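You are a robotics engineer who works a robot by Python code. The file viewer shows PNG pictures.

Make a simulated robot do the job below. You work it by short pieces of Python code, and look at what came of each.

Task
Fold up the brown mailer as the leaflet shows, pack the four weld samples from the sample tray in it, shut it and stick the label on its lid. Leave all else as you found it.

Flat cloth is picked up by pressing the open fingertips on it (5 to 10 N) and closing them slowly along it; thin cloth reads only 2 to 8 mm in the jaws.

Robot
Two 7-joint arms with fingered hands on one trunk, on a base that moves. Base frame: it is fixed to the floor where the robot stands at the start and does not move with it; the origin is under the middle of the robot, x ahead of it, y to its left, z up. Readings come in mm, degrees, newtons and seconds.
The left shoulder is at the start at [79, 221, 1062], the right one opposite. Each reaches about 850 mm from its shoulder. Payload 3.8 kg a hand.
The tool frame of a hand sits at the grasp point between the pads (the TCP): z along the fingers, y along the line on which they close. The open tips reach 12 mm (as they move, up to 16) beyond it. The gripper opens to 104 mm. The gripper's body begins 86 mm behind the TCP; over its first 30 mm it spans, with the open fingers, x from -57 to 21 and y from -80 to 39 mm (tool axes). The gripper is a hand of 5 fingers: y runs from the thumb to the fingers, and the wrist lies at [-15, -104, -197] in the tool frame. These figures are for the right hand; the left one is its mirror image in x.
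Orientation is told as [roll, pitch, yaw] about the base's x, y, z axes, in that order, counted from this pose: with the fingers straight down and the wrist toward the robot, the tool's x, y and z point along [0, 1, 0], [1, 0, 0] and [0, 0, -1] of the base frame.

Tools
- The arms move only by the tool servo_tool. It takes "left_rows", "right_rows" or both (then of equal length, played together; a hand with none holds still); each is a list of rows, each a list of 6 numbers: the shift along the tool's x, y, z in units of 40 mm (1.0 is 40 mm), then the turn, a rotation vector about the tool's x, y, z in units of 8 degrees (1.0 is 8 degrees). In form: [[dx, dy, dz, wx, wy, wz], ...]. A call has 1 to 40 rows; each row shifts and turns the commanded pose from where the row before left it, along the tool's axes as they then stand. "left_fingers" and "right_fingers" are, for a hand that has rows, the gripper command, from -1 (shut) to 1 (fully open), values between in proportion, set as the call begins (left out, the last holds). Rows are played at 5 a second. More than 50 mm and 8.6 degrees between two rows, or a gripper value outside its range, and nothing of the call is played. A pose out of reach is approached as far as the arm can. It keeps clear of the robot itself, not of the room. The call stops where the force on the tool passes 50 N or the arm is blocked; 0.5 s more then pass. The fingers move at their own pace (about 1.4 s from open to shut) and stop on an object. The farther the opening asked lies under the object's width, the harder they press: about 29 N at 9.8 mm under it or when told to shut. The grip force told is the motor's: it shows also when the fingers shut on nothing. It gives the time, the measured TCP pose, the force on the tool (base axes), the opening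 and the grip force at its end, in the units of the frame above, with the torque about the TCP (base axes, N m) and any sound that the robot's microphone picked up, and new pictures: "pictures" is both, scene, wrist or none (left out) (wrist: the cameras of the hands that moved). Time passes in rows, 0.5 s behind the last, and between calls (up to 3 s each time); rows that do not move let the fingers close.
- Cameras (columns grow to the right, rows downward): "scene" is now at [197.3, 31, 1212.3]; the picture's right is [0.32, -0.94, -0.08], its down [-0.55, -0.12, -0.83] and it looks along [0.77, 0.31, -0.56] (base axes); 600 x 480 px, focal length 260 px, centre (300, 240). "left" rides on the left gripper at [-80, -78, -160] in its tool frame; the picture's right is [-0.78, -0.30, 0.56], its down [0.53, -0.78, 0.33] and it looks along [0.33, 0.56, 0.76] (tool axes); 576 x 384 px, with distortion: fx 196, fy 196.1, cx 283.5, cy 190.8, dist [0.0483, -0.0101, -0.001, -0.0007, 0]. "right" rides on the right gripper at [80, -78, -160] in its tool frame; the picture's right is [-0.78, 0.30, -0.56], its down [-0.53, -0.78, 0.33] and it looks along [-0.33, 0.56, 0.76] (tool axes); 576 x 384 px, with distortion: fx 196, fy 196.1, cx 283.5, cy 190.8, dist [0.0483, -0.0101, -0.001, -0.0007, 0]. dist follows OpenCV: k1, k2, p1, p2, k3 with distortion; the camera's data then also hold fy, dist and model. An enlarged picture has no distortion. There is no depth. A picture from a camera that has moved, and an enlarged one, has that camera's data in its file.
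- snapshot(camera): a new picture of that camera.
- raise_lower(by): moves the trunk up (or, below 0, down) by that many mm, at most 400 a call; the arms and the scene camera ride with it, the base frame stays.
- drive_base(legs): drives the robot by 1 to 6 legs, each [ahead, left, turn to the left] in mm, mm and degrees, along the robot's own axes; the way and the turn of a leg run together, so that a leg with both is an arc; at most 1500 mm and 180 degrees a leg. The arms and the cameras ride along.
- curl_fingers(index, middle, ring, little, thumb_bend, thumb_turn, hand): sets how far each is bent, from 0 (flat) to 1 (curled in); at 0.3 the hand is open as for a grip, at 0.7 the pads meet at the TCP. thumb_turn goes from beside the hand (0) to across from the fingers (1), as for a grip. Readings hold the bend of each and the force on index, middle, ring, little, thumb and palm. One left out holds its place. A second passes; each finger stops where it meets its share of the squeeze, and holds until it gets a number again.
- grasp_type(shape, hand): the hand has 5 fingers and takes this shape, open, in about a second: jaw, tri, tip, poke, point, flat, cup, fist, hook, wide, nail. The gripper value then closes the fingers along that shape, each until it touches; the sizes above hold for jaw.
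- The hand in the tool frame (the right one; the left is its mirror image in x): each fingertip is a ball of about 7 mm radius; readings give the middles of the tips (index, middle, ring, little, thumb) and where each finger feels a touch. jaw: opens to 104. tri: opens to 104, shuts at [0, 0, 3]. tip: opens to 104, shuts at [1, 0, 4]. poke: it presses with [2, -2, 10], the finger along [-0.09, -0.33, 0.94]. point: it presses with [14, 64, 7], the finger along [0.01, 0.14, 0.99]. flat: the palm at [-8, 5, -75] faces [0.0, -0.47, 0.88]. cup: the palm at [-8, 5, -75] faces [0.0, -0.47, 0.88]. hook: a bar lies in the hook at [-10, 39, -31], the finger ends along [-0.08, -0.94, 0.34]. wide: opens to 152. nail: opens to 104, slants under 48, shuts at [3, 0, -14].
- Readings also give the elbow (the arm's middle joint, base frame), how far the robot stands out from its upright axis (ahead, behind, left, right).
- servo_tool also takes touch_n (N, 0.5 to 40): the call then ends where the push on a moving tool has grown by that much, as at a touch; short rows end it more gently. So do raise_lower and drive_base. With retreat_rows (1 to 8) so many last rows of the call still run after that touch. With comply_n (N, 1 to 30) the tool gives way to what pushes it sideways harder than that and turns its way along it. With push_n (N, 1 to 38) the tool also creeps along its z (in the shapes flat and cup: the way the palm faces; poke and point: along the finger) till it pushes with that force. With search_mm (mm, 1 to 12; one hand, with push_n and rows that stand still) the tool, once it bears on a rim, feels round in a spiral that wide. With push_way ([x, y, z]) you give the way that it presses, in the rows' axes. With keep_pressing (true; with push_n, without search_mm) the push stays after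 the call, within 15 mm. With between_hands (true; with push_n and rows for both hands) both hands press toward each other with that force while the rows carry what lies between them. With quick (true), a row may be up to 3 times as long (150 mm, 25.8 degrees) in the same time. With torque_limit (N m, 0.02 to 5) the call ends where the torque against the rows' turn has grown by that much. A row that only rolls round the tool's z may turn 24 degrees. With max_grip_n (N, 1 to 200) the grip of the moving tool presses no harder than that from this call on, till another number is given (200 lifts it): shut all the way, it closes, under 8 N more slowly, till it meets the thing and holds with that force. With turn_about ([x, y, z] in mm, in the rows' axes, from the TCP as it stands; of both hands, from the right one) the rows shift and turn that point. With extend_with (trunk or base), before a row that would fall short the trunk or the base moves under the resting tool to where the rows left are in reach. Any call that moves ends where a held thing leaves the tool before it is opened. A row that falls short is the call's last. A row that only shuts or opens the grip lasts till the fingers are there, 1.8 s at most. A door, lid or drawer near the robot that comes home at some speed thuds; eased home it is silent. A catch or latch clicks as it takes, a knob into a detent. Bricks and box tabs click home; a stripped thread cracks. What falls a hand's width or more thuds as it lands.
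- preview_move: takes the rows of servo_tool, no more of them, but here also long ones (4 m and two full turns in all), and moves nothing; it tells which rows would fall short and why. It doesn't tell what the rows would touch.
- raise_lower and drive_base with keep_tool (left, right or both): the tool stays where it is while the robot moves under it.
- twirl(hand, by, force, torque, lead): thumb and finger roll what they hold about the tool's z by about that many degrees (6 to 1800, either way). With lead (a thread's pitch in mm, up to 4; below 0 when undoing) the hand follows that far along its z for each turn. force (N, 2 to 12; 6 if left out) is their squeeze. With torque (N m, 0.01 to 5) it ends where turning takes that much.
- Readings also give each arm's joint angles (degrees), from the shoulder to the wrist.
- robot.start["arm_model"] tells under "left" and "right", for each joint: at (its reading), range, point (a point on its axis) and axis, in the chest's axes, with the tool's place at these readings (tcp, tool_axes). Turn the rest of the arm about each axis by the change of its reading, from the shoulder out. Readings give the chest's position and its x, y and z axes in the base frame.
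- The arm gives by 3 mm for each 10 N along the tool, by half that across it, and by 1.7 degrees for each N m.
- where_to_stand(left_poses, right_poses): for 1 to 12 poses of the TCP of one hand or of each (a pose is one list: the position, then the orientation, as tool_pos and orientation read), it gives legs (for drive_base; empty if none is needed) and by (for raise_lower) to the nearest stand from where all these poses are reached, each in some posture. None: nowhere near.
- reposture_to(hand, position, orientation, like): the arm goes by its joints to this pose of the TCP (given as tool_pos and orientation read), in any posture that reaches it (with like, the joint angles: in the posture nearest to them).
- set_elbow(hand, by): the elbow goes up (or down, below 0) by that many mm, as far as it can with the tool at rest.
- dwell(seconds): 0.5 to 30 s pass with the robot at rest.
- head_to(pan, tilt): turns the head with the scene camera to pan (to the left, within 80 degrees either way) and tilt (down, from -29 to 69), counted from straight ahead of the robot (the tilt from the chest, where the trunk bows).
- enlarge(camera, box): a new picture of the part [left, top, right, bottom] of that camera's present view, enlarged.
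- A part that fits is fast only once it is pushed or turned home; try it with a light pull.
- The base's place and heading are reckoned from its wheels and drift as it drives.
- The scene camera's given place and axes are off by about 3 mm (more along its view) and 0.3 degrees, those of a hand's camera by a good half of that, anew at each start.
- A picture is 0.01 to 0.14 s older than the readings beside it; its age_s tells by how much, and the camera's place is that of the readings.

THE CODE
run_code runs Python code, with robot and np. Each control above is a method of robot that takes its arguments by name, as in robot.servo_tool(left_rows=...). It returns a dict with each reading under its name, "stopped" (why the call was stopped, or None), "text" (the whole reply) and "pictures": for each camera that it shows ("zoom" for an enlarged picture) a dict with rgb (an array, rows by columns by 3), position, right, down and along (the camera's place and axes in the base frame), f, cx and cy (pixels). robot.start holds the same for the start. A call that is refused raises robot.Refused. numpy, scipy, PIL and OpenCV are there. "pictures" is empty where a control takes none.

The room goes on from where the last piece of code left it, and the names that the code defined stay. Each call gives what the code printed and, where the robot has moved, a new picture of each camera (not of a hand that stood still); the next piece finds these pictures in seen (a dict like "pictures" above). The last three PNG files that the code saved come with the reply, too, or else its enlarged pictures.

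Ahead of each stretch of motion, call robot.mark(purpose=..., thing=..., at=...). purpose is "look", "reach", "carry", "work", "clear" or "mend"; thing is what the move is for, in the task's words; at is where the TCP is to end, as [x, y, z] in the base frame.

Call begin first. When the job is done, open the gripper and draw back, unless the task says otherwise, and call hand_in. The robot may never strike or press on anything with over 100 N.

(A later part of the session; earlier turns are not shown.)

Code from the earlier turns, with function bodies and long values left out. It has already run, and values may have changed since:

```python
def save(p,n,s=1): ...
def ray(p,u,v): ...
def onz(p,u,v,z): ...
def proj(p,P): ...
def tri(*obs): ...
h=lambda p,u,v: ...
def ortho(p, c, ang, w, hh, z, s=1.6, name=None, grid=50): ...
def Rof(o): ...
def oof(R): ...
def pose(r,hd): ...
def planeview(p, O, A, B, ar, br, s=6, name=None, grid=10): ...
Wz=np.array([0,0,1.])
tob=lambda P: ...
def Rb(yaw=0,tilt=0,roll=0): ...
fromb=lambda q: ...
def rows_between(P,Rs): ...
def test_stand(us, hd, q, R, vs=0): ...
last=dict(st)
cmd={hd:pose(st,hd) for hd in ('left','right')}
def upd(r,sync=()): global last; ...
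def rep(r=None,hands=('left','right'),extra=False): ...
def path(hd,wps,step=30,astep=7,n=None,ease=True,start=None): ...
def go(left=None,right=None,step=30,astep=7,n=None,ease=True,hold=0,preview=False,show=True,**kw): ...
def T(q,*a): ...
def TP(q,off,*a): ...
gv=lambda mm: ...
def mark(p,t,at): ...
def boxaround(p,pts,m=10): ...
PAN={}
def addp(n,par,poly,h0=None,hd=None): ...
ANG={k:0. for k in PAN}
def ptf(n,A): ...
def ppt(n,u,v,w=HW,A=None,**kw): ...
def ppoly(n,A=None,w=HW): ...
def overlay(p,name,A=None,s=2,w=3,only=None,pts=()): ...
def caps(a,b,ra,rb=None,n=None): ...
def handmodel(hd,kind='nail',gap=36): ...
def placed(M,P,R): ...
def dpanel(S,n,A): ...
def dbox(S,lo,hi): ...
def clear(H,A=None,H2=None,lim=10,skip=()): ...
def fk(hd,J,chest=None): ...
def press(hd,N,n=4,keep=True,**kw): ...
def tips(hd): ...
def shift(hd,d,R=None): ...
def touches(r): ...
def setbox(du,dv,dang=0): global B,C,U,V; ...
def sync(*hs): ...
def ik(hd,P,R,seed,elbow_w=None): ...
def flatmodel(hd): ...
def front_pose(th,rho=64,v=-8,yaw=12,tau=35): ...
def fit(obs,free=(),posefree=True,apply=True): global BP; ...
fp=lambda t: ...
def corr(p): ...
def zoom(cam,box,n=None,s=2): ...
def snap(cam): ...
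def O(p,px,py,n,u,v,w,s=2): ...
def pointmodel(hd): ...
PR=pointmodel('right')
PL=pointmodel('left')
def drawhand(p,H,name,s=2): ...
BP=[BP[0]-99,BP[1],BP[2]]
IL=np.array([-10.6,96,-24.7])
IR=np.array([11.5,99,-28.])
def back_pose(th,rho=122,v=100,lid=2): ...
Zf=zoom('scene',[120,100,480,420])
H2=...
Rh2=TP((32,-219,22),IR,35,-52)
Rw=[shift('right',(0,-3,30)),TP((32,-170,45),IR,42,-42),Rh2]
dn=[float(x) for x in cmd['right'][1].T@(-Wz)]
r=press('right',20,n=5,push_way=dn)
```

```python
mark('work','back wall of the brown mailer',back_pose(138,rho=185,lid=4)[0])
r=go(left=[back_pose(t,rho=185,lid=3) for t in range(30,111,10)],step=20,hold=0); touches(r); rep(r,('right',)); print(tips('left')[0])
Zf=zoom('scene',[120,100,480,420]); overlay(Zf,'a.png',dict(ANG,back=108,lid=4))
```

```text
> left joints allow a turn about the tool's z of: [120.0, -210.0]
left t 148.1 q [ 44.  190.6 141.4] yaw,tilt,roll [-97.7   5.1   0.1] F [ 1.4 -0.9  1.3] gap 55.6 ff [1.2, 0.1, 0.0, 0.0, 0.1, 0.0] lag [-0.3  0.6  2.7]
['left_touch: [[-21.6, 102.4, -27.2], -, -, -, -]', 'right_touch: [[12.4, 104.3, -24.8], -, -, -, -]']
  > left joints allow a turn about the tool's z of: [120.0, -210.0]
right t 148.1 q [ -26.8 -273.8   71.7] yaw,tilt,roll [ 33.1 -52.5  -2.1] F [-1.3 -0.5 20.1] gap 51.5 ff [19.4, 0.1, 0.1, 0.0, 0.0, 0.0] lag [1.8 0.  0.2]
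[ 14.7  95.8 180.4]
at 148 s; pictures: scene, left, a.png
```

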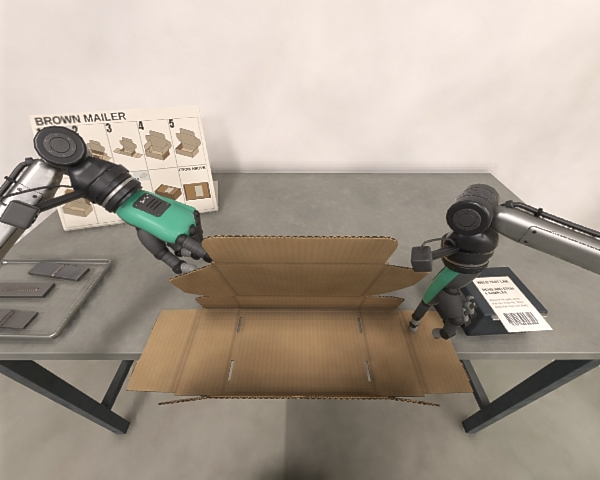

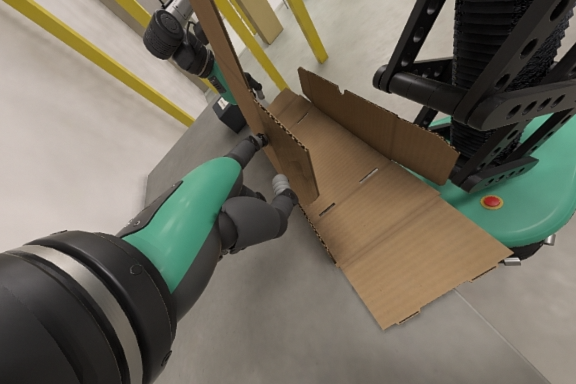

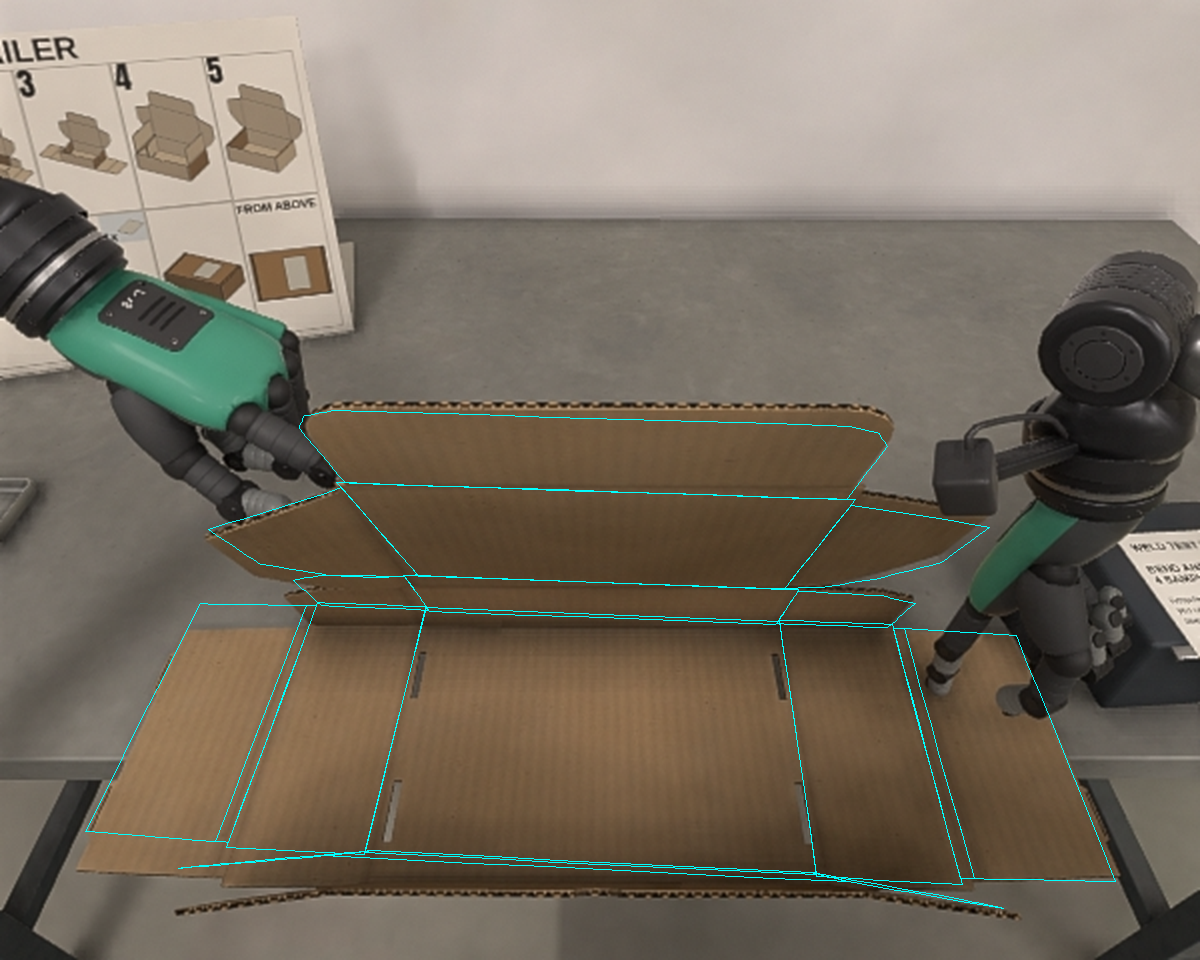

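```python
ANG.update(back=105,lid=3)
obs=[O(Zf,418,675,'base',43,119.5,3),O(Zf,393,811,'base',-43,119.5,3),O(Zf,803,813,'base',-43,-119.5,3),O(Zf,779,677,'base',43,-119.5,3),O(Zf,77,871,'siL',-77,288,3),O(Zf,1121,876,'siR',-77,-288,3),O(Zf,193,629,'siL',77,288,3),
O(Zf,208,536,'leL',289,184,1.5),O(Zf,862,492,'leR',312,-114,1.5),O(Zf,177,913,'feL',-141,200,1.5),O(Zf,1018,916,'feR',-141,-200,1.5),O(Zf,285,598,'beL',141,200,1.5),O(Zf,910,598,'beR',141,-200,1.5)]
fit(obs,['back','lid','leL','front'])
r=go(left=[back_pose(t,rho=185,lid=4) for t in (114,122,130,137)],step=16,hold=1); touches(r); rep(r,('right',)); print(tips('left')[0])
Zf=zoom('scene',[120,130,480,450]); overlay(Zf,'a.png',dict(ANG,back=136,lid=4)); overlay(snap('left'),'b.png',dict(ANG,back=136,lid=4))
```

```text
pose [-189.1   -5.8   -0.4] {'back': np.float64(105.6), 'lid': np.float64(4.4), 'leL': np.float64(11.1), 'front': np.float64(69.2)} res [1.2 1.  1.3 0.8 0.7 1.4 3.7 1.8 2.3 0.1 0.9 1.1 2.8]
  > left joints allow a turn about the tool's z of: [150.0, -50.0]
left t 150.6 q [-29.1 191.7 101.3] yaw,tilt,roll [-98.    0.9  -0.1] F [ 0.3 -0.1  1. ] gap 51.6 ff [1.4, 0.1, 0.1, 0.0, 0.0, 0.0] lag [-1.2  1.6  2.2]
['left_touch: [[-24.0, 97.7, -21.3], -, -, -, -]', 'right_touch: [[13.0, 103.8, -24.2], -, -, -, -]']
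  > left joints allow a turn about the tool's z of: [150.0, -50.0]
right t 150.6 q [ -28.  -269.7   71.2] yaw,tilt,roll [ 30.9 -52.3  -2. ] F [ 2.   1.2 19.7] gap 51.0 ff [19.3, 0.0, 0.1, 0.0, 0.0, 0.1] lag [ 1.7 -0.3  0.7]
[-63.5  98.1 129.6]
at 151 s; pictures: scene, left, a.png, b.png
```

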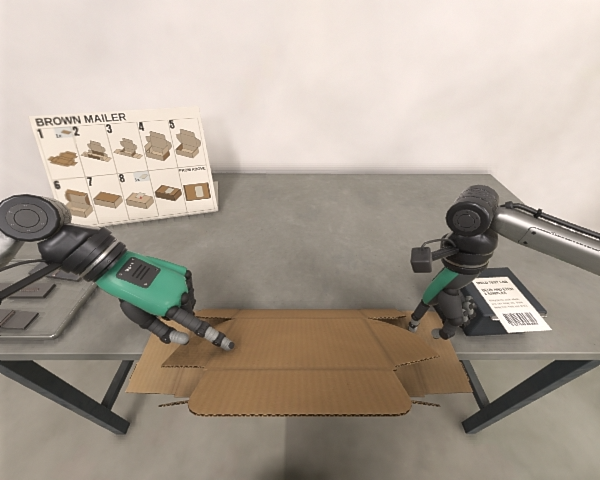

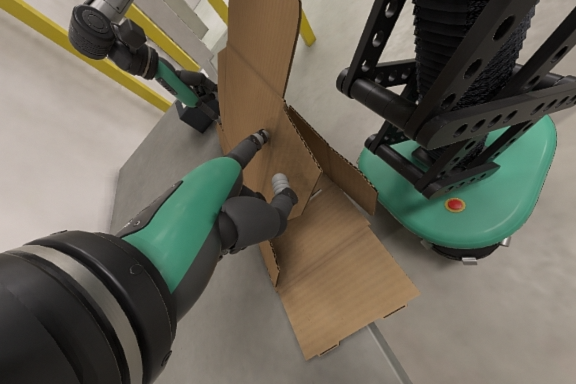

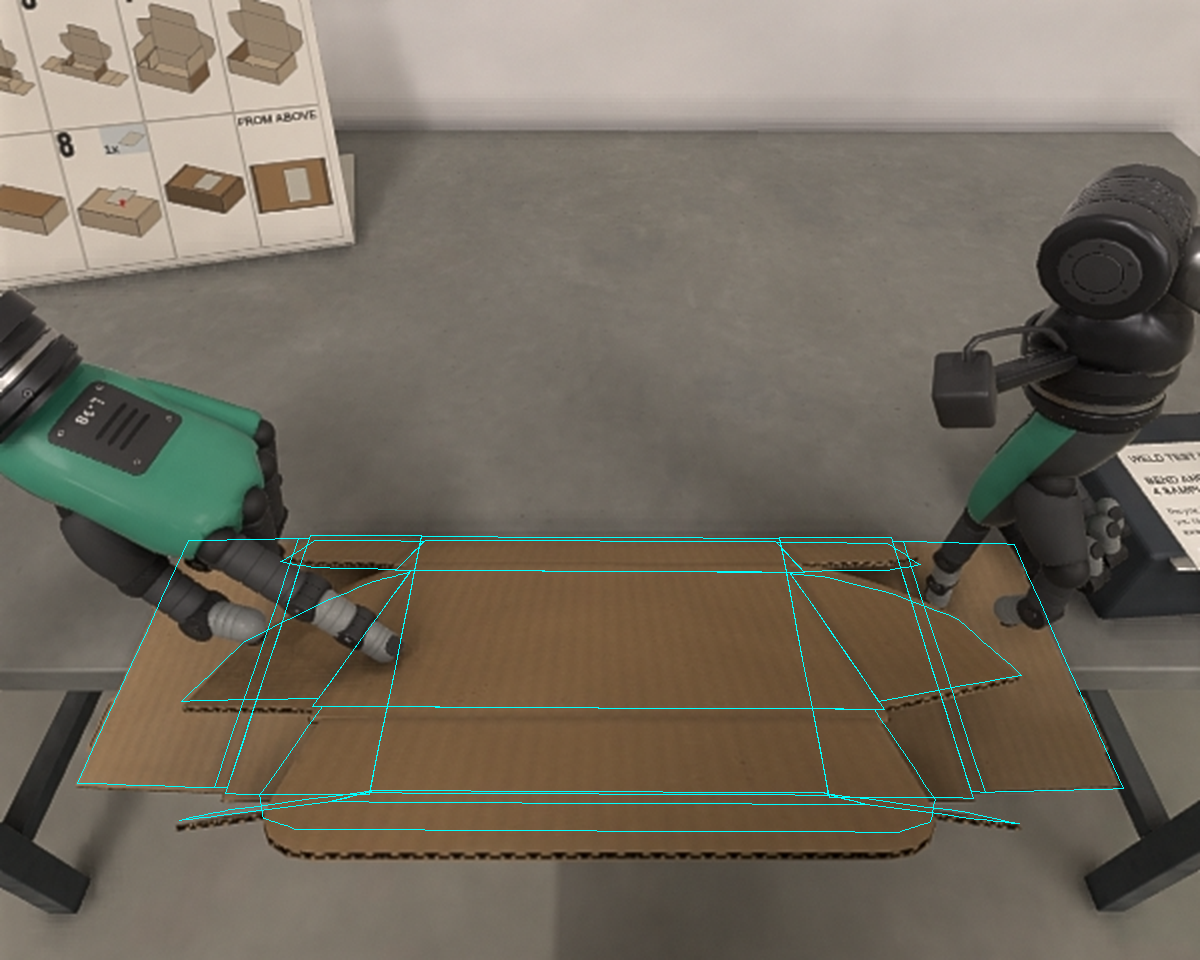

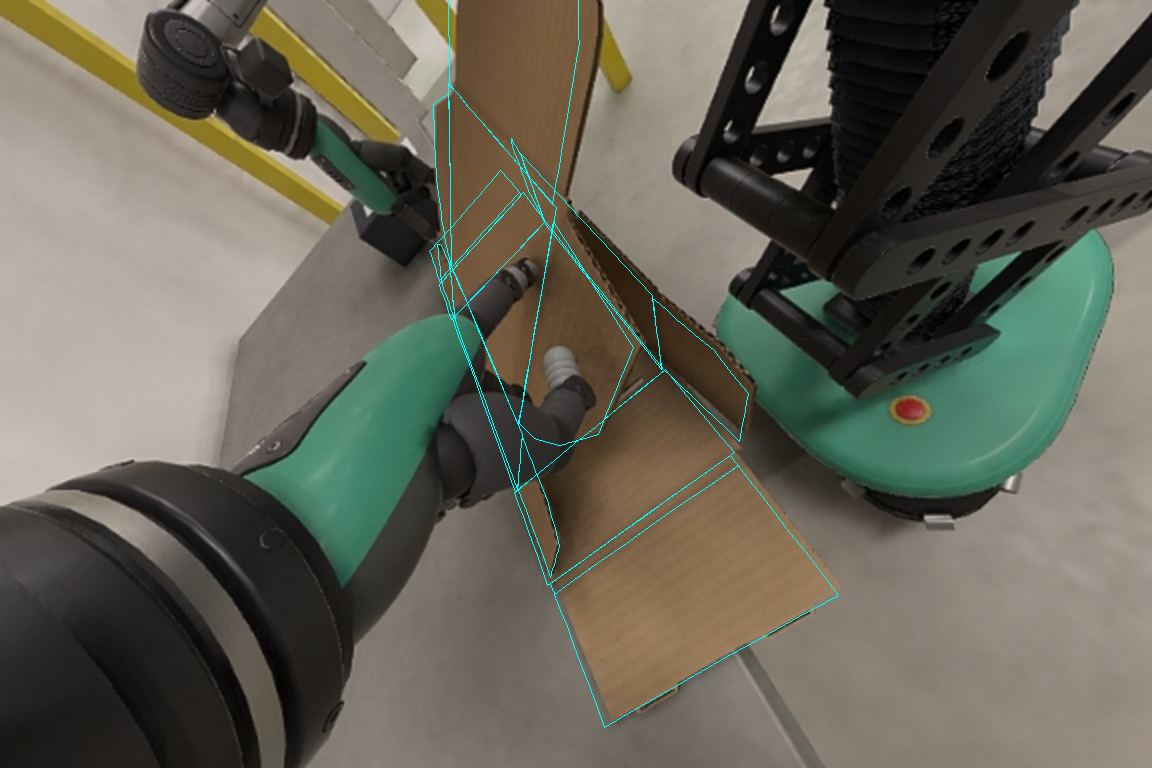

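```python
mark('clear','back wall of the brown mailer',back_pose(50,rho=150)[0])
r=go(left=[back_pose(t,rho=rr,lid=2,v=vv) for t,rr,vv in ((125,185,100),(110,185,100),(95,180,100),(80,170,100),(65,160,102),(50,150,108))],step=24,hold=1); touches(r); print(tips('left')[0])
Zf=zoom('scene',[120,120,480,440]); overlay(Zf,'a.png',dict(ANG,back=60,lid=0))
```

```text
> left joints allow a turn about the tool's z of: [60.0, -240.0]
left t 153.6 q [189.3 195.7  68.6] yaw,tilt,roll [-87.4  11.7   0.1] F [ 0.2  0.7 -0.3] gap 51.0 ff [0.0, 0.1, 0.0, 0.0, 0.0, 0.2] lag [-0.7  1.8  0.6]
['right_touch: [[12.8, 104.1, -25.5], -, -, -, -]']
[180.7 105.9 112.9]
at 154 s; pictures: scene, left, a.png
```

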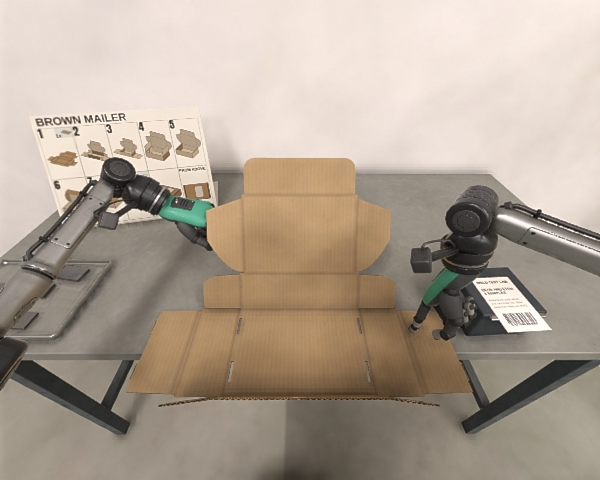

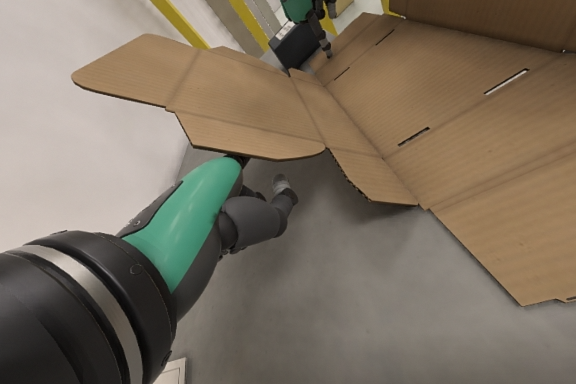

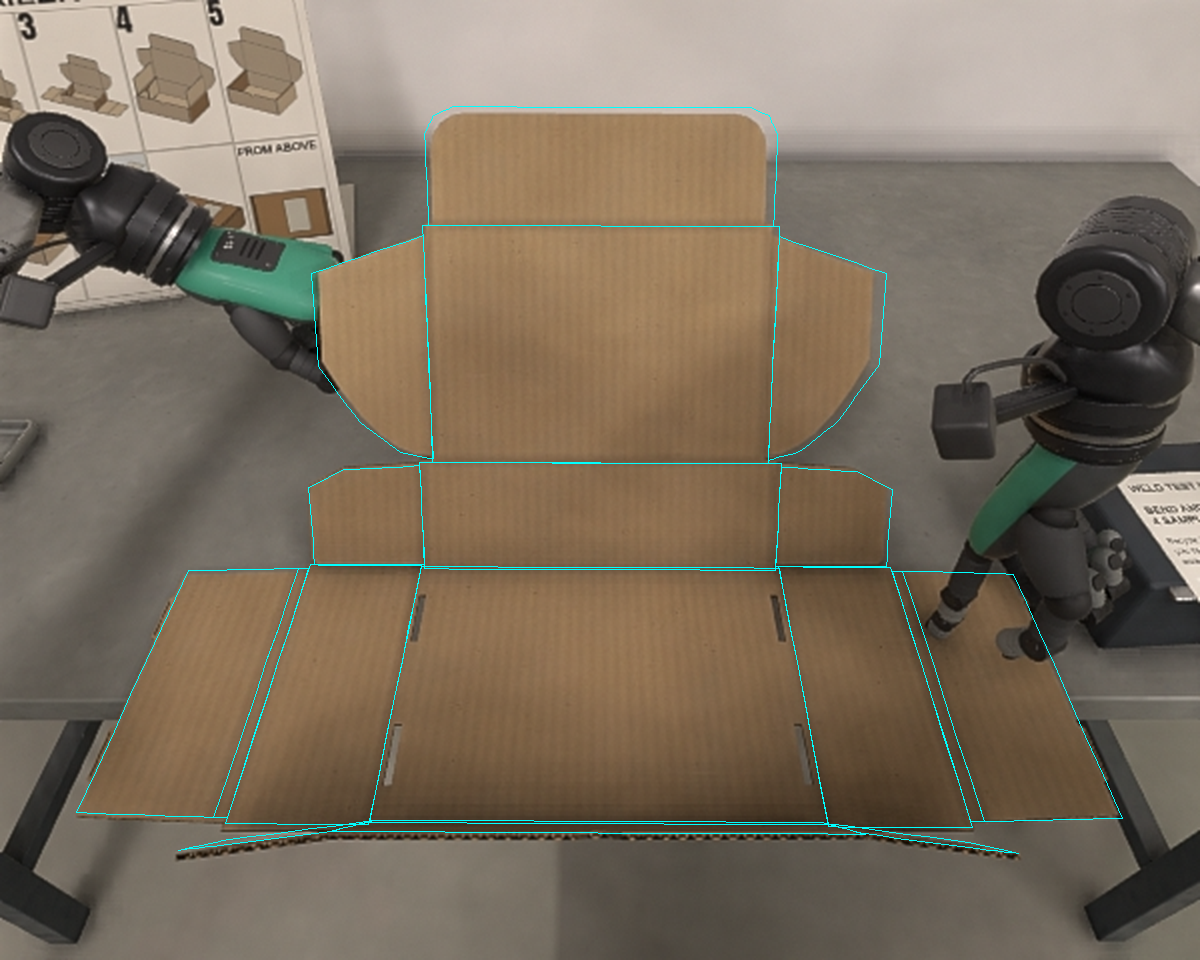

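```python
ANG.update(back=58,lid=-2,leL=9,beL=-3,beR=-3); sync('right','left')
IR=np.array([11.3,96.5,-25.])
def ear_pt(n,phi,s=56,r=38,A=None):
    sg=1 if n[-1]=='L' else -1; su=1 if n[0]=='b' else -1
    A=dict(A or ANG); A[n]=phi
    return ppt(n,su*(80.4+r),sg*(122.1+s),-7.5,A),A
for phi,bk in ((0,58),(20,70),(45,72),(90,62),(130,52),(160,46),(172,46)):
    q,A=ear_pt('beL',phi,A=dict(ANG,back=bk))
    for yaw,tau in ((-85,-15),(-70,-25)):
        print(phi,q,yaw,clear(placed(PL,*TP(q,IL,yaw,tau)),A,placed(PR,*TP((62,-10,10),IR,50,-35)),lim=5))
```

```text
0 [108.2 178.1  28.9] -85 [(-9, 'index', 'beL')]
0 [108.2 178.1  28.9] -70 [(-9, 'index', 'beL')]
20 [ 83.4 177.8  40.8] -85 [(-3, 'index', 'beL')]
20 [ 83.4 177.8  40.8] -70 [(-9, 'index', 'beL')]
45 [ 60.6 168.1  47.9] -85 [(1, 'index', 'beL')]
45 [ 60.6 168.1  47.9] -70 [(0, 'index', 'beL')]
90 [ 48.8 131.1  61.3] -85 [(1, 'index', 'beL')]
90 [ 48.8 131.1  61.3] -70 [(1, 'index', 'beL')]
130 [65.5 93.1 61.4] -85 [(1, 'index', 'beL')]
130 [65.5 93.1 61.4] -70 [(1, 'index', 'beL')]
160 [87.  72.6 48. ] -85 [(0, 'index', 'beL')]
160 [87.  72.6 48. ] -70 [(1, 'index', 'beL')]
172 [94.8 68.  40.4] -85 [(0, 'index', 'beL'), (0, 'others', 'leL')]
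172 [94.8 68.  40.4] -70 [(1, 'index', 'beL')]
at 154 s; pictures: none, as the robot has not moved
```

```python
Rw=[shift('right',(-3,0,35)),TP((45,-90,60),IR,45,-42),TP((58,-10,30),IR,50,-35),TP((62,-8,16),IR,50,-35)]
Lw=[TP((200,170,105),IL,-92,5),TP((190,225,70),IL,-100,-5),TP((168,205,32),IL,-105,-10)]
r=go(left=Lw,right=Rw,preview=True); assert 'every row' in r['text']
mark('reach','back wall of the brown mailer',Rw[-1][0])
r=go(left=Lw,right=Rw,show=False); sync('left','right'); print(tips('right')[0],tips('left')[0])
mark('carry','brown mailer',TP((109,-8,14),IR,50,-35)[0])
r=go(right=[TP((109,-8,14),IR,50,-35)],step=12,show=False); touches(r)
r=go(right=[TP((101,-8,12),IR,50,-35)],n=1,show=False)
dn=[float(x) for x in cmd['right'][1].T@(-Wz)]
r=press('right',14,n=5,push_way=dn); print(tips('right')[0])
Zf=zoom('scene',[120,120,480,440],'a.png')
```

```text
10 rows: every row is in reach
left fingertips at the last pose, as now bent (base frame): [[622.0, 541.0, 832.0], [652.0, 641.0, 875.0], [666.0, 642.0, 880.0], [683.0, 640.0, 885.0], [619.0, 605.0, 845.0]]
right fingertips at the last pose, as now bent (base frame): [[556.0, 308.0, 800.0], [541.0, 235.0, 885.0], [555.0, 229.0, 890.0], [567.0, 227.0, 894.0], [525.0, 266.0, 841.0]]
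[56.9 -7.6  7.6] [165.8 206.2  32. ]
['right_touch: [[17.2, 99.3, -19.0], -, -, -, -]']
  > right joints allow a turn about the tool's z of: [140.0, -100.0]
right t 160.7 q [ 52.6 -84.7  40.4] yaw,tilt,roll [ 50.8 -34.6   0.1] F [-1.4 -1.5 13.8] gap 54.1 ff [14.2, 0.0, 0.0, 0.1, 0.0, 0.0] lag [0. 0. 0.]
[106.7  -1.9   7.6]
at 161 s; pictures: scene, right, left, a.png
```

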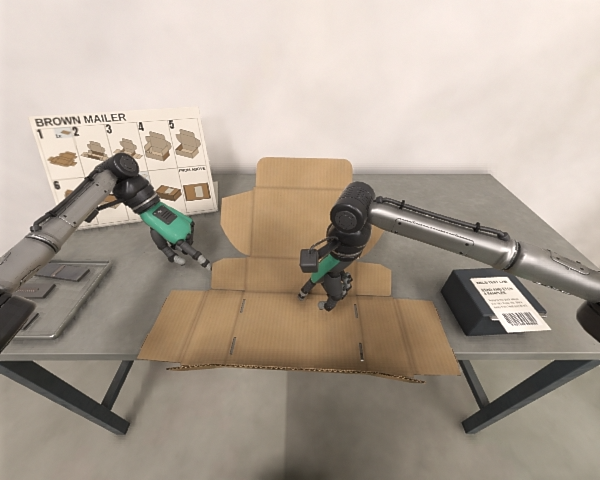

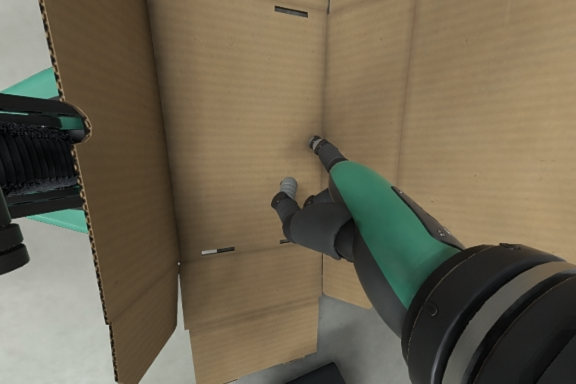

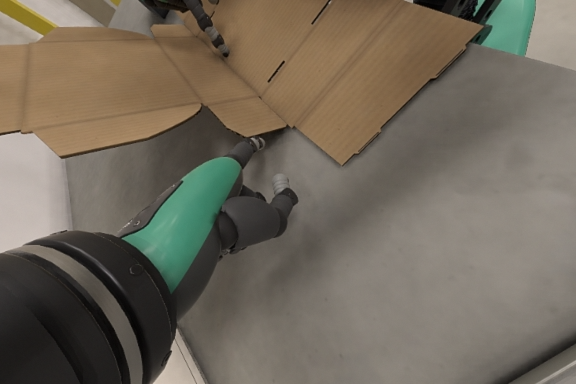

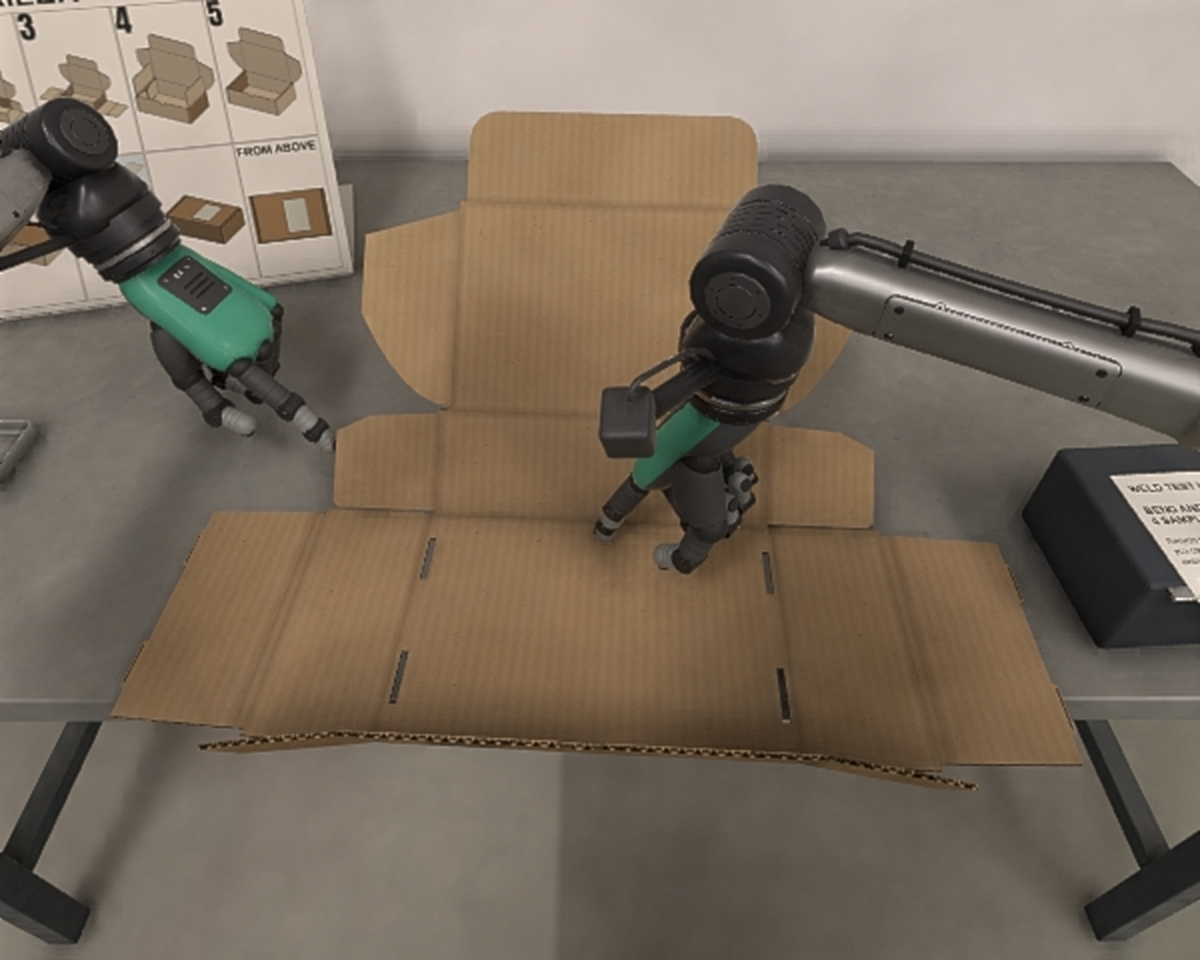

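```python
def sceneobs(Z,d):
    return [O(Z,px,py,*k) for k,(px,py) in d.items()]
SLB=('base',43,119.5,3);SLF=('base',-43,119.5,3);SRB=('base',43,-119.5,3);SRF=('base',-43,-119.5,3)
obs=sceneobs(Zf,{SLB:(428,558),SLF:(399,677),SRB:(768,572),SRF:(784,695),('siL',77,288,3):(213,513),('siL',-77,288,3):(112,714),('siR',77,-288,3):(998,544),('siR',-77,-288,3):(1080,763),
('lid',318.5,114,3):(462,202),('lid',161,114,3):(447,408),('leL',289,184,3):(366,236),('feL',-141,200,1.5):(200,747),('feR',-141,-200,1.5):(977,788),('beL',141,200,3):(338,431),('beR',141,-200,3):(873,452),('front',-159.5,123,1.5):(338,734)})
fit(obs,['back','lid','leL','front','feL','feR']); print(tips('right')[0],tips('left')[0])
```

```text
pose [-149.8   -2.6   -2.9] {'back': np.float64(48.0), 'lid': np.float64(-5.8), 'leL': np.float64(4.8), 'front': np.float64(69.5), 'feL': np.float64(-6.7), 'feR': np.float64(-7.0)} res [0.2 0.7 0.4 0.7 2.4 2.3 1.9 2.9 0.9 2.  0.1 0.4 0.4 0.9 1.2 1.1]
[67.6 -2.3  7.6] [116.5 208.5  30.5]
at 161 s; pictures: none, as the robot has not moved
```

```python
def be_pose(phi,bk,off=0):
    q,A=ear_pt('beL',phi,s=52,r=36,A=dict(ANG,back=bk))
    return TP(q+np.array([off,0,0]),IL,np.interp(phi,[0,45,120,175],[-104,-88,-82,-75]),np.interp(phi,[0,90,175],[-8,-12,-20])),A
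seq=[(0,48,14),(8,56,5),(22,61,0),(45,62,0),(68,57,0),(90,51,0),(112,46,0),(135,42,0),(155,39,0),(172,37,0)]
HR=placed(PR,*pose(last,'right'))
for s_ in seq:
    t,A=be_pose(*s_); print(s_,tob(t[0]+t[1]@IL),clear(placed(PL,*t),A,HR,lim=4))
W=[be_pose(*s_)[0] for s_ in seq]
r=go(left=W,preview=True)
```

```text
(0, 48, 14) [125.2 174.1  22.2] [(0, 'index', 'beL')]
(8, 56, 5) [106.9 174.8  30.4] [(-2, 'index', 'beL')]
(22, 61, 0) [ 88.1 173.7  38.3] [(0, 'index', 'beL')]
(45, 62, 0) [ 70.5 165.2  47.5] [(1, 'index', 'beL')]
(68, 57, 0) [ 62.4 149.9  56.1] [(1, 'index', 'beL')]
(90, 51, 0) [ 62.7 131.1  62.2] [(1, 'index', 'beL')]
(112, 46, 0) [ 68.3 111.   63.2] [(1, 'index', 'beL')]
(135, 42, 0) [78.3 91.8 57.6] [(1, 'index', 'beL')]
(155, 39, 0) [89.4 78.8 47.5] [(0, 'index', 'beL')]
(172, 37, 0) [99.4 71.9 36. ] [(0, 'index', 'beL')]
9 rows: every row is in reach
left fingertips at the last pose, as now bent (base frame): [[622.0, 403.0, 837.0], [606.0, 498.0, 896.0], [619.0, 503.0, 902.0], [635.0, 509.0, 907.0], [591.0, 456.0, 860.0]]
at 161 s; pictures: scene
```

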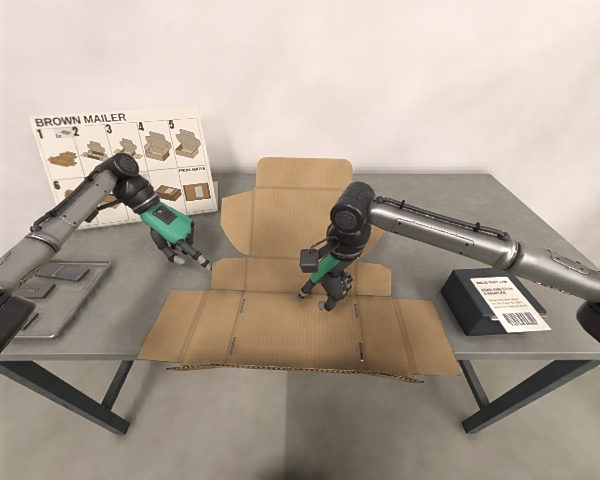

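```python
mark('work','left back ear of the brown mailer',W[-1][0])
r=go(left=[TP((130,203,24),IL,-104,-8)]+W[:6],step=12); touches(r); print(tips('left')[0])
Zf=zoom('scene',[150,150,400,370]); overlay(Zf,'a.png',dict(ANG,back=55,beL=90))
```

```text
> left joints allow a turn about the tool's z of: [130.0, -120.0]
left t 165.2 q [ 63.6 228.8  58.1] yaw,tilt,roll [-84.6 -11.6  -0.2] F [-0.4  0.1  0.4] gap 48.2 ff [0.7, 0.0, 0.1, 0.0, 0.1, 0.0] lag [-0.   2.  -0.1]
['left_touch: [[-14.8, 101.5, -19.4], -, -, -, -]', 'right_touch: [[14.0, 102.9, -23.8], -, -, -, -]']
[ 63.7 133.1  60.3]
at 165 s; pictures: scene, left, a.png
```

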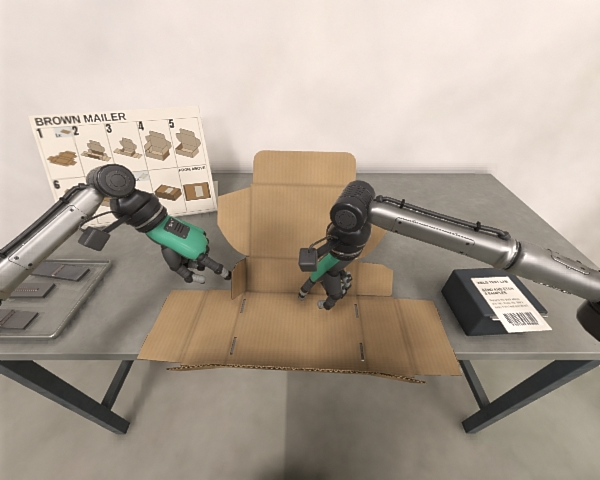

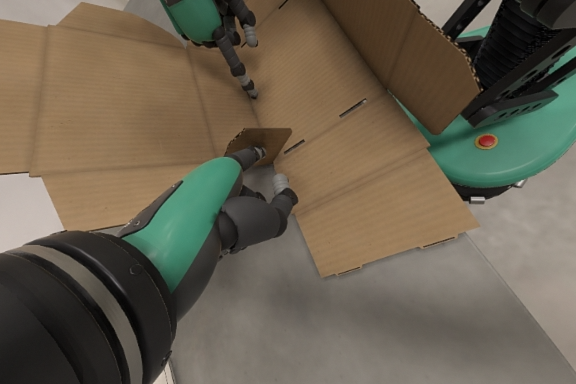

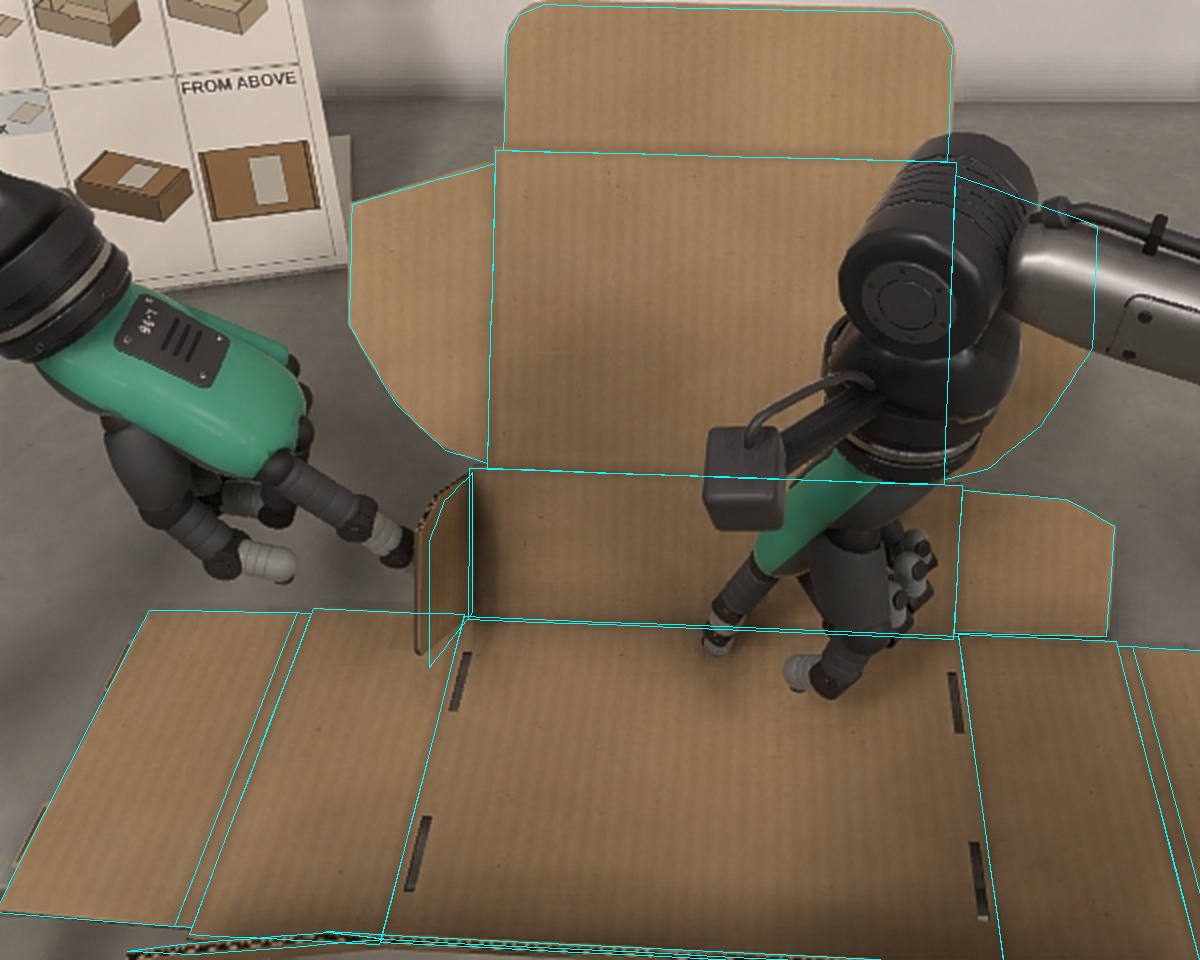

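```python
W2=[be_pose(*s_)[0] for s_ in [(112,50,0),(135,47,0),(155,45,0),(174,43,0)]]
r=go(left=W2,step=12,hold=1); touches(r); print(tips('left')[0])
Zf=zoom('scene',[150,150,400,370]); overlay(Zf,'a.png',dict(ANG,back=44,beL=170)); overlay(snap('left'),'b.png',dict(ANG,back=44,beL=170))
```

```text
> left joints allow a turn about the tool's z of: [130.0, -100.0]
left t 168.5 q [ 82.2 169.8  47.7] yaw,tilt,roll [-75.3 -19.7  -0.2] F [ 0.1 -0.2  0. ] gap 43.6 ff [0.8, 0.0, 0.0, 0.0, 0.0, 0.1] lag [-0.4 -0.3 -1.7]
['left_touch: [[-5.9, 95.9, -14.1], -, -, -, -]', 'right_touch: [[13.0, 102.5, -23.7], -, -, -, -]']
[95.3 81.5 33.7]
at 169 s; pictures: scene, left, a.png, b.png
```

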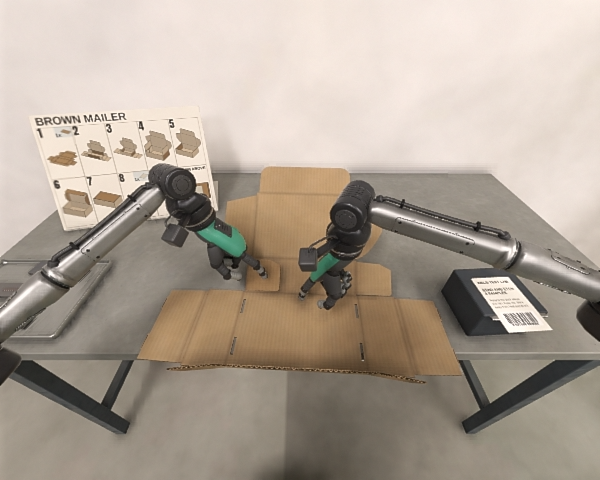

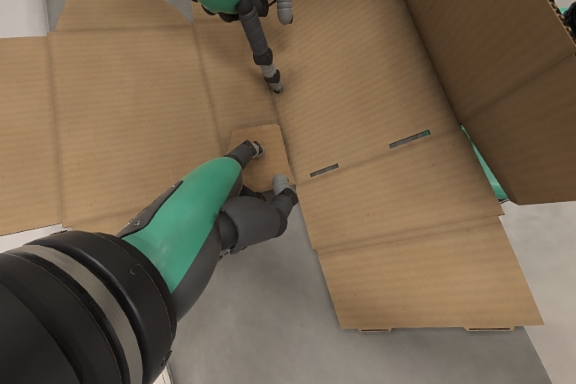

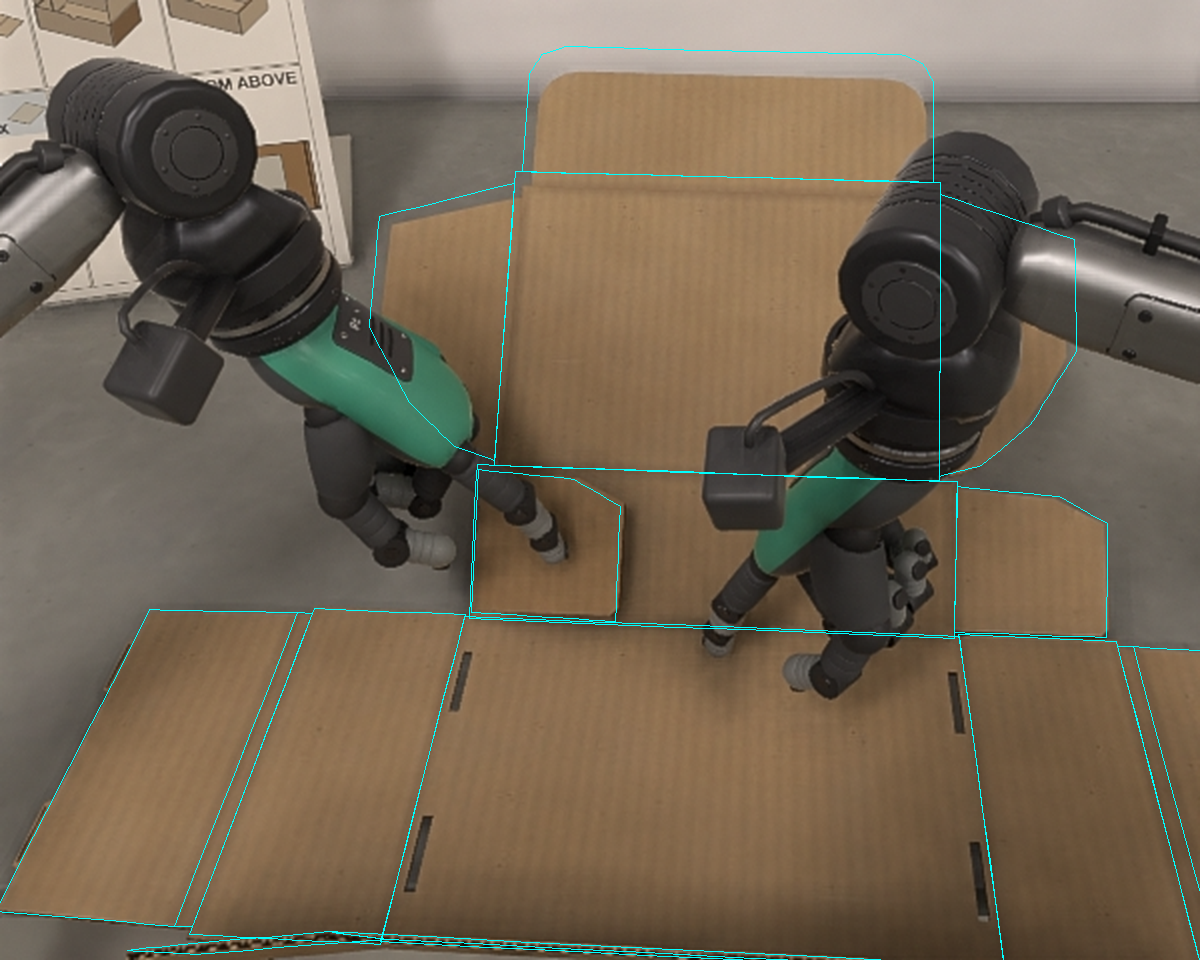

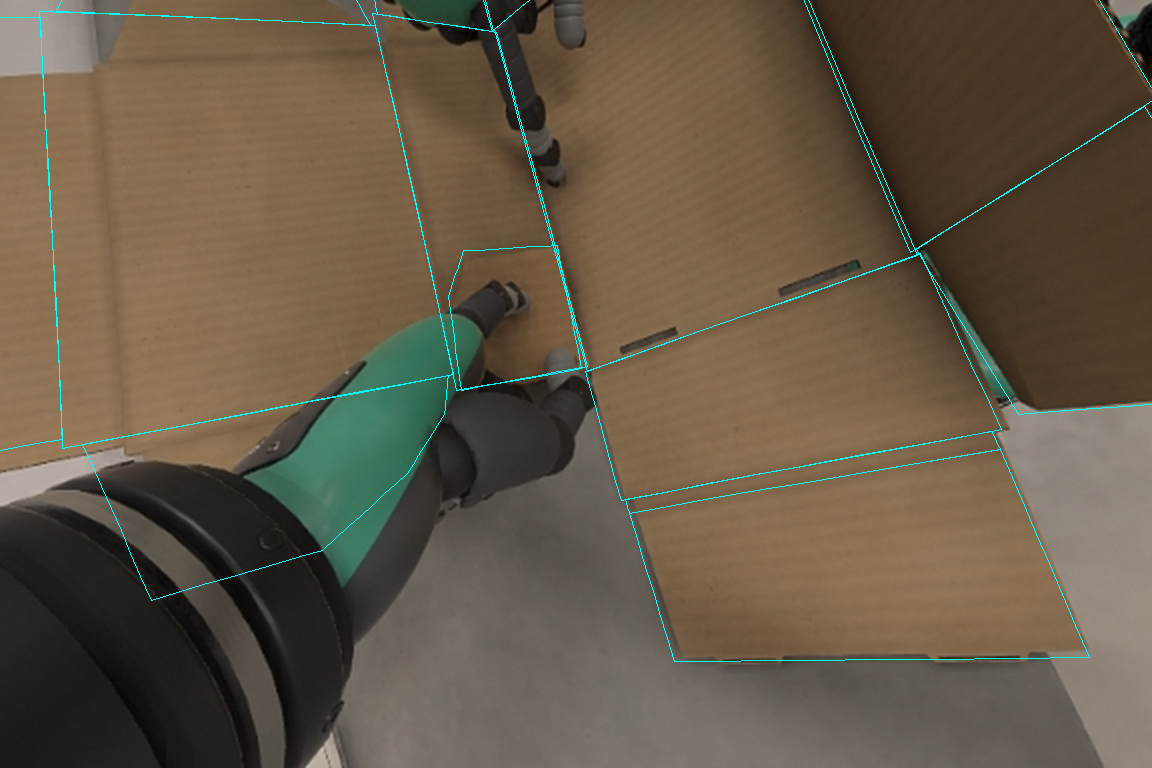

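```python
print(ANG, BP)
print(PAN)
S=snap('scene'); save(S,'s.png') if False else None
```

```text
{'base': 0.0, 'front': np.float64(69.4650951155982), 'back': np.float64(48.038113943329996), 'lid': np.float64(-5.791732560657027), 'tuck': 0.0, 'feL': np.float64(-6.7173449607695215), 'beL': -3, 'leL': np.float64(4.841915475818608), 'soL': 0.0, 'srL': 0.0, 'siL': 0.0, 'feR': np.float64(-7.039212468909885), 'beR': -3, 'leR': 0.0, 'soR': 0.0, 'srR': 0.0, 'siR': 0.0} [np.float64(-149.76442484822937), np.float64(-2.607457337852686), np.float64(-2.9436211257456772)]
{'base': {'par': None, 'poly': array([[ -80.4, -124.6],
       [  80.4, -124.6],
       [  80.4,  124.6],
       [ -80.4,  124.6]]), 'h0': None, 'hd': None}, 'front': {'par': 'base', 'poly': array([[ -80.4, -122.1],
       [-158.4, -122.1],
       [-158.4,  122.1],
       [ -80.4,  122.1]]), 'h0': (np.float64(-80.43299999999999), np.float64(0.0)), 'hd': (-1, 0)}, 'back': {'par': 'base', 'poly': array([[  80.4, -122.1],
       [ 158.4, -122.1],
       [ 158.4,  122.1],
       [  80.4,  122.1]]), 'h0': (np.float64(80.43299999999999), np.float64(0.0)), 'hd': (1, 0)}, 'lid': {'par': 'back', 'poly': array([[ 158.4, -113.2],
       [ 316.3, -113.2],
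       [ 316.3,  113.2],
       [ 158.4,  113.2]]), 'h0': (np.float64(158.3835), np.float64(0.0)), 'hd': (1, 0)}, 'tuck': {'par': 'lid', 'poly': array([[ 316.3, -109.2],
       [ 372.4, -109.2],
       [ 383.3, -103.3],
       [ 388.3,  -91.4],
       [ 388.3,   91.4],
       [ 383.3,  103.3],
       [ 372.4,  109.2],
       [ 316.3,  109.2]]), 'h0': (np.float64(316.27049999999997), np.float64(0.0)), 'hd': (1, 0)}, 'feL': {'par': 'front', 'poly': array([[ -83.4,  122.1],
       [ -83.4,  198.6],
       [-140. ,  198.6],
       [-152.9,  173.8],
       [-155.9,  122.1]]), 'h0': (np.float64(0.0), np.float64(122.139)), 'hd': (0, 1)}, 'beL': {'par': 'back', 'poly': array([[ 83.4, 122.1],
       [ 83.4, 198.6],
       [140. , 198.6],
       [152.9, 173.8],
       [155.9, 122.1]]), 'h0': (np.float64(0.0), np.float64(122.139)), 'hd': (0, 1)}, 'leL': {'par': 'lid', 'poly': array([[160.9, 113.2],
       [166.8, 134.1],
       [188.7, 158.9],
       [227.4, 182.7],
       [287. , 182.7],
       [309.8, 113.2]]), 'h0': (np.float64(0.0), np.float64(113.202)), 'hd': (0, 1)}, 'soL': {'par': 'base', 'poly': array([[-81.4, 124.6],
       [-81.4, 202.6],
       [ 81.4, 202.6],
       [ 81.4, 124.6]]), 'h0': (np.float64(0.0), np.float64(124.6215)), 'hd': (0, 1)}, 'srL': {'par': 'soL', 'poly': array([[-78.4, 202.6],
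       [-78.4, 210. ],
       [ 78.4, 210. ],
       [ 78.4, 202.6]]), 'h0': (np.float64(0.0), np.float64(202.572)), 'hd': (0, 1)}, 'siL': {'par': 'srL', 'poly': array([[-78.4, 210. ],
       [-76.5, 286. ],
       [ 76.5, 286. ],
       [ 78.4, 210. ]]), 'h0': (np.float64(0.0), np.float64(210.0195)), 'hd': (0, 1)}, 'feR': {'par': 'front', 'poly': array([[ -83.4, -122.1],
       [ -83.4, -198.6],
       [-140. , -198.6],
       [-152.9, -173.8],
       [-155.9, -122.1]]), 'h0': (np.float64(0.0), np.float64(-122.139)), 'hd': (0, -1)}, 'beR': {'par': 'back', 'poly': array([[  83.4, -122.1],
       [  83.4, -198.6],
       [ 140. , -198.6],
       [ 152.9, -173.8],
       [ 155.9, -122.1]]), 'h0': (np.float64(0.0), np.float64(-122.139)), 'hd': (0, -1)}, 'leR': {'par': 'lid', 'poly': array([[ 160.9, -113.2],
       [ 166.8, -134.1],
       [ 188.7, -158.9],
       [ 227.4, -182.7],
       [ 287. , -182.7],
       [ 309.8, -113.2]]), 'h0': (np.float64(0.0), np.float64(-113.202)), 'hd': (0, -1)}, 'soR': {'par': 'base', 'poly': array([[ -81.4, -124.6],
       [ -81.4, -202.6],
       [  81.4, -202.6],
       [  81.4, -124.6]]), 'h0': (np.float64(0.0), np.float64(-124.6215)), 'hd': (0, -1)}, 'srR': {'par': 'soR', 'poly': array([[ -78.4, -202.6],
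       [ -78.4, -210. ],
       [  78.4, -210. ],
       [  78.4, -202.6]]), 'h0': (np.float64(0.0), np.float64(-202.572)), 'hd': (0, -1)}, 'siR': {'par': 'srR', 'poly': array([[ -78.4, -210. ],
       [ -76.5, -286. ],
       [  76.5, -286. ],
       [  78.4, -210. ]]), 'h0': (np.float64(0.0), np.float64(-210.0195)), 'hd': (0, -1)}}
at 169 s; pictures: none, as the robot has not moved
```

```python
S=snap('scene'); save(S,'s.png',2)
Z=zoom('scene',boxaround(S,[fromb(q) for q in [(-160,300,0),(-160,-300,0),(200,300,150),(200,-300,150)]],5),'z.png')
rep(extra=True)
```

```text
  > left joints allow a turn about the tool's z of: [130.0, -100.0]
left t 168.5 q [ 82.2 169.8  47.7] yaw,tilt,roll [-75.3 -19.7  -0.2] F [ 0.1 -0.2  0. ] gap 43.6 ff [0.8, 0.0, 0.0, 0.0, 0.0, 0.1] lag [-0.4 -0.3 -1.7]
   tips [[-9.9, 88.3, -16.7], [10.2, -12.0, -49.3], [23.5, -14.5, -53.3], [41.3, -15.3, -58.6], [-20.6, 30.6, -25.5]] bend [0.09, 0.95, 0.95, 0.95, 1.0, 0.85] 
   J [57.7, 36.0, -43.4, 92.7, 68.1, -94.3, -37.9] elbow [-183.2  369.1  184. ]
right t 168.5 q [ 17.9 -85.6  41.2] yaw,tilt,roll [ 52.7 -34.1  -0.1] F [ 1.7  3.  14. ] gap 51.5 ff [13.6, 0.1, 0.0, 0.0, 0.0, 0.0] lag [-0.8 -1.8 -0.8]
   tips [[12.6, 96.8, -25.0], [-9.2, -11.3, -48.8], [-24.7, -13.3, -54.3], [-35.3, -13.3, -59.7], [20.0, 30.9, -26.6]] bend [0.0, 0.95, 0.95, 0.95, 1.0, 0.85] 
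   J [79.0, 34.5, -77.8, 101.8, 73.3, -91.0, 14.9] elbow [-105.9 -368.9  247.5]
at 169 s; pictures: s.png, z.png
```

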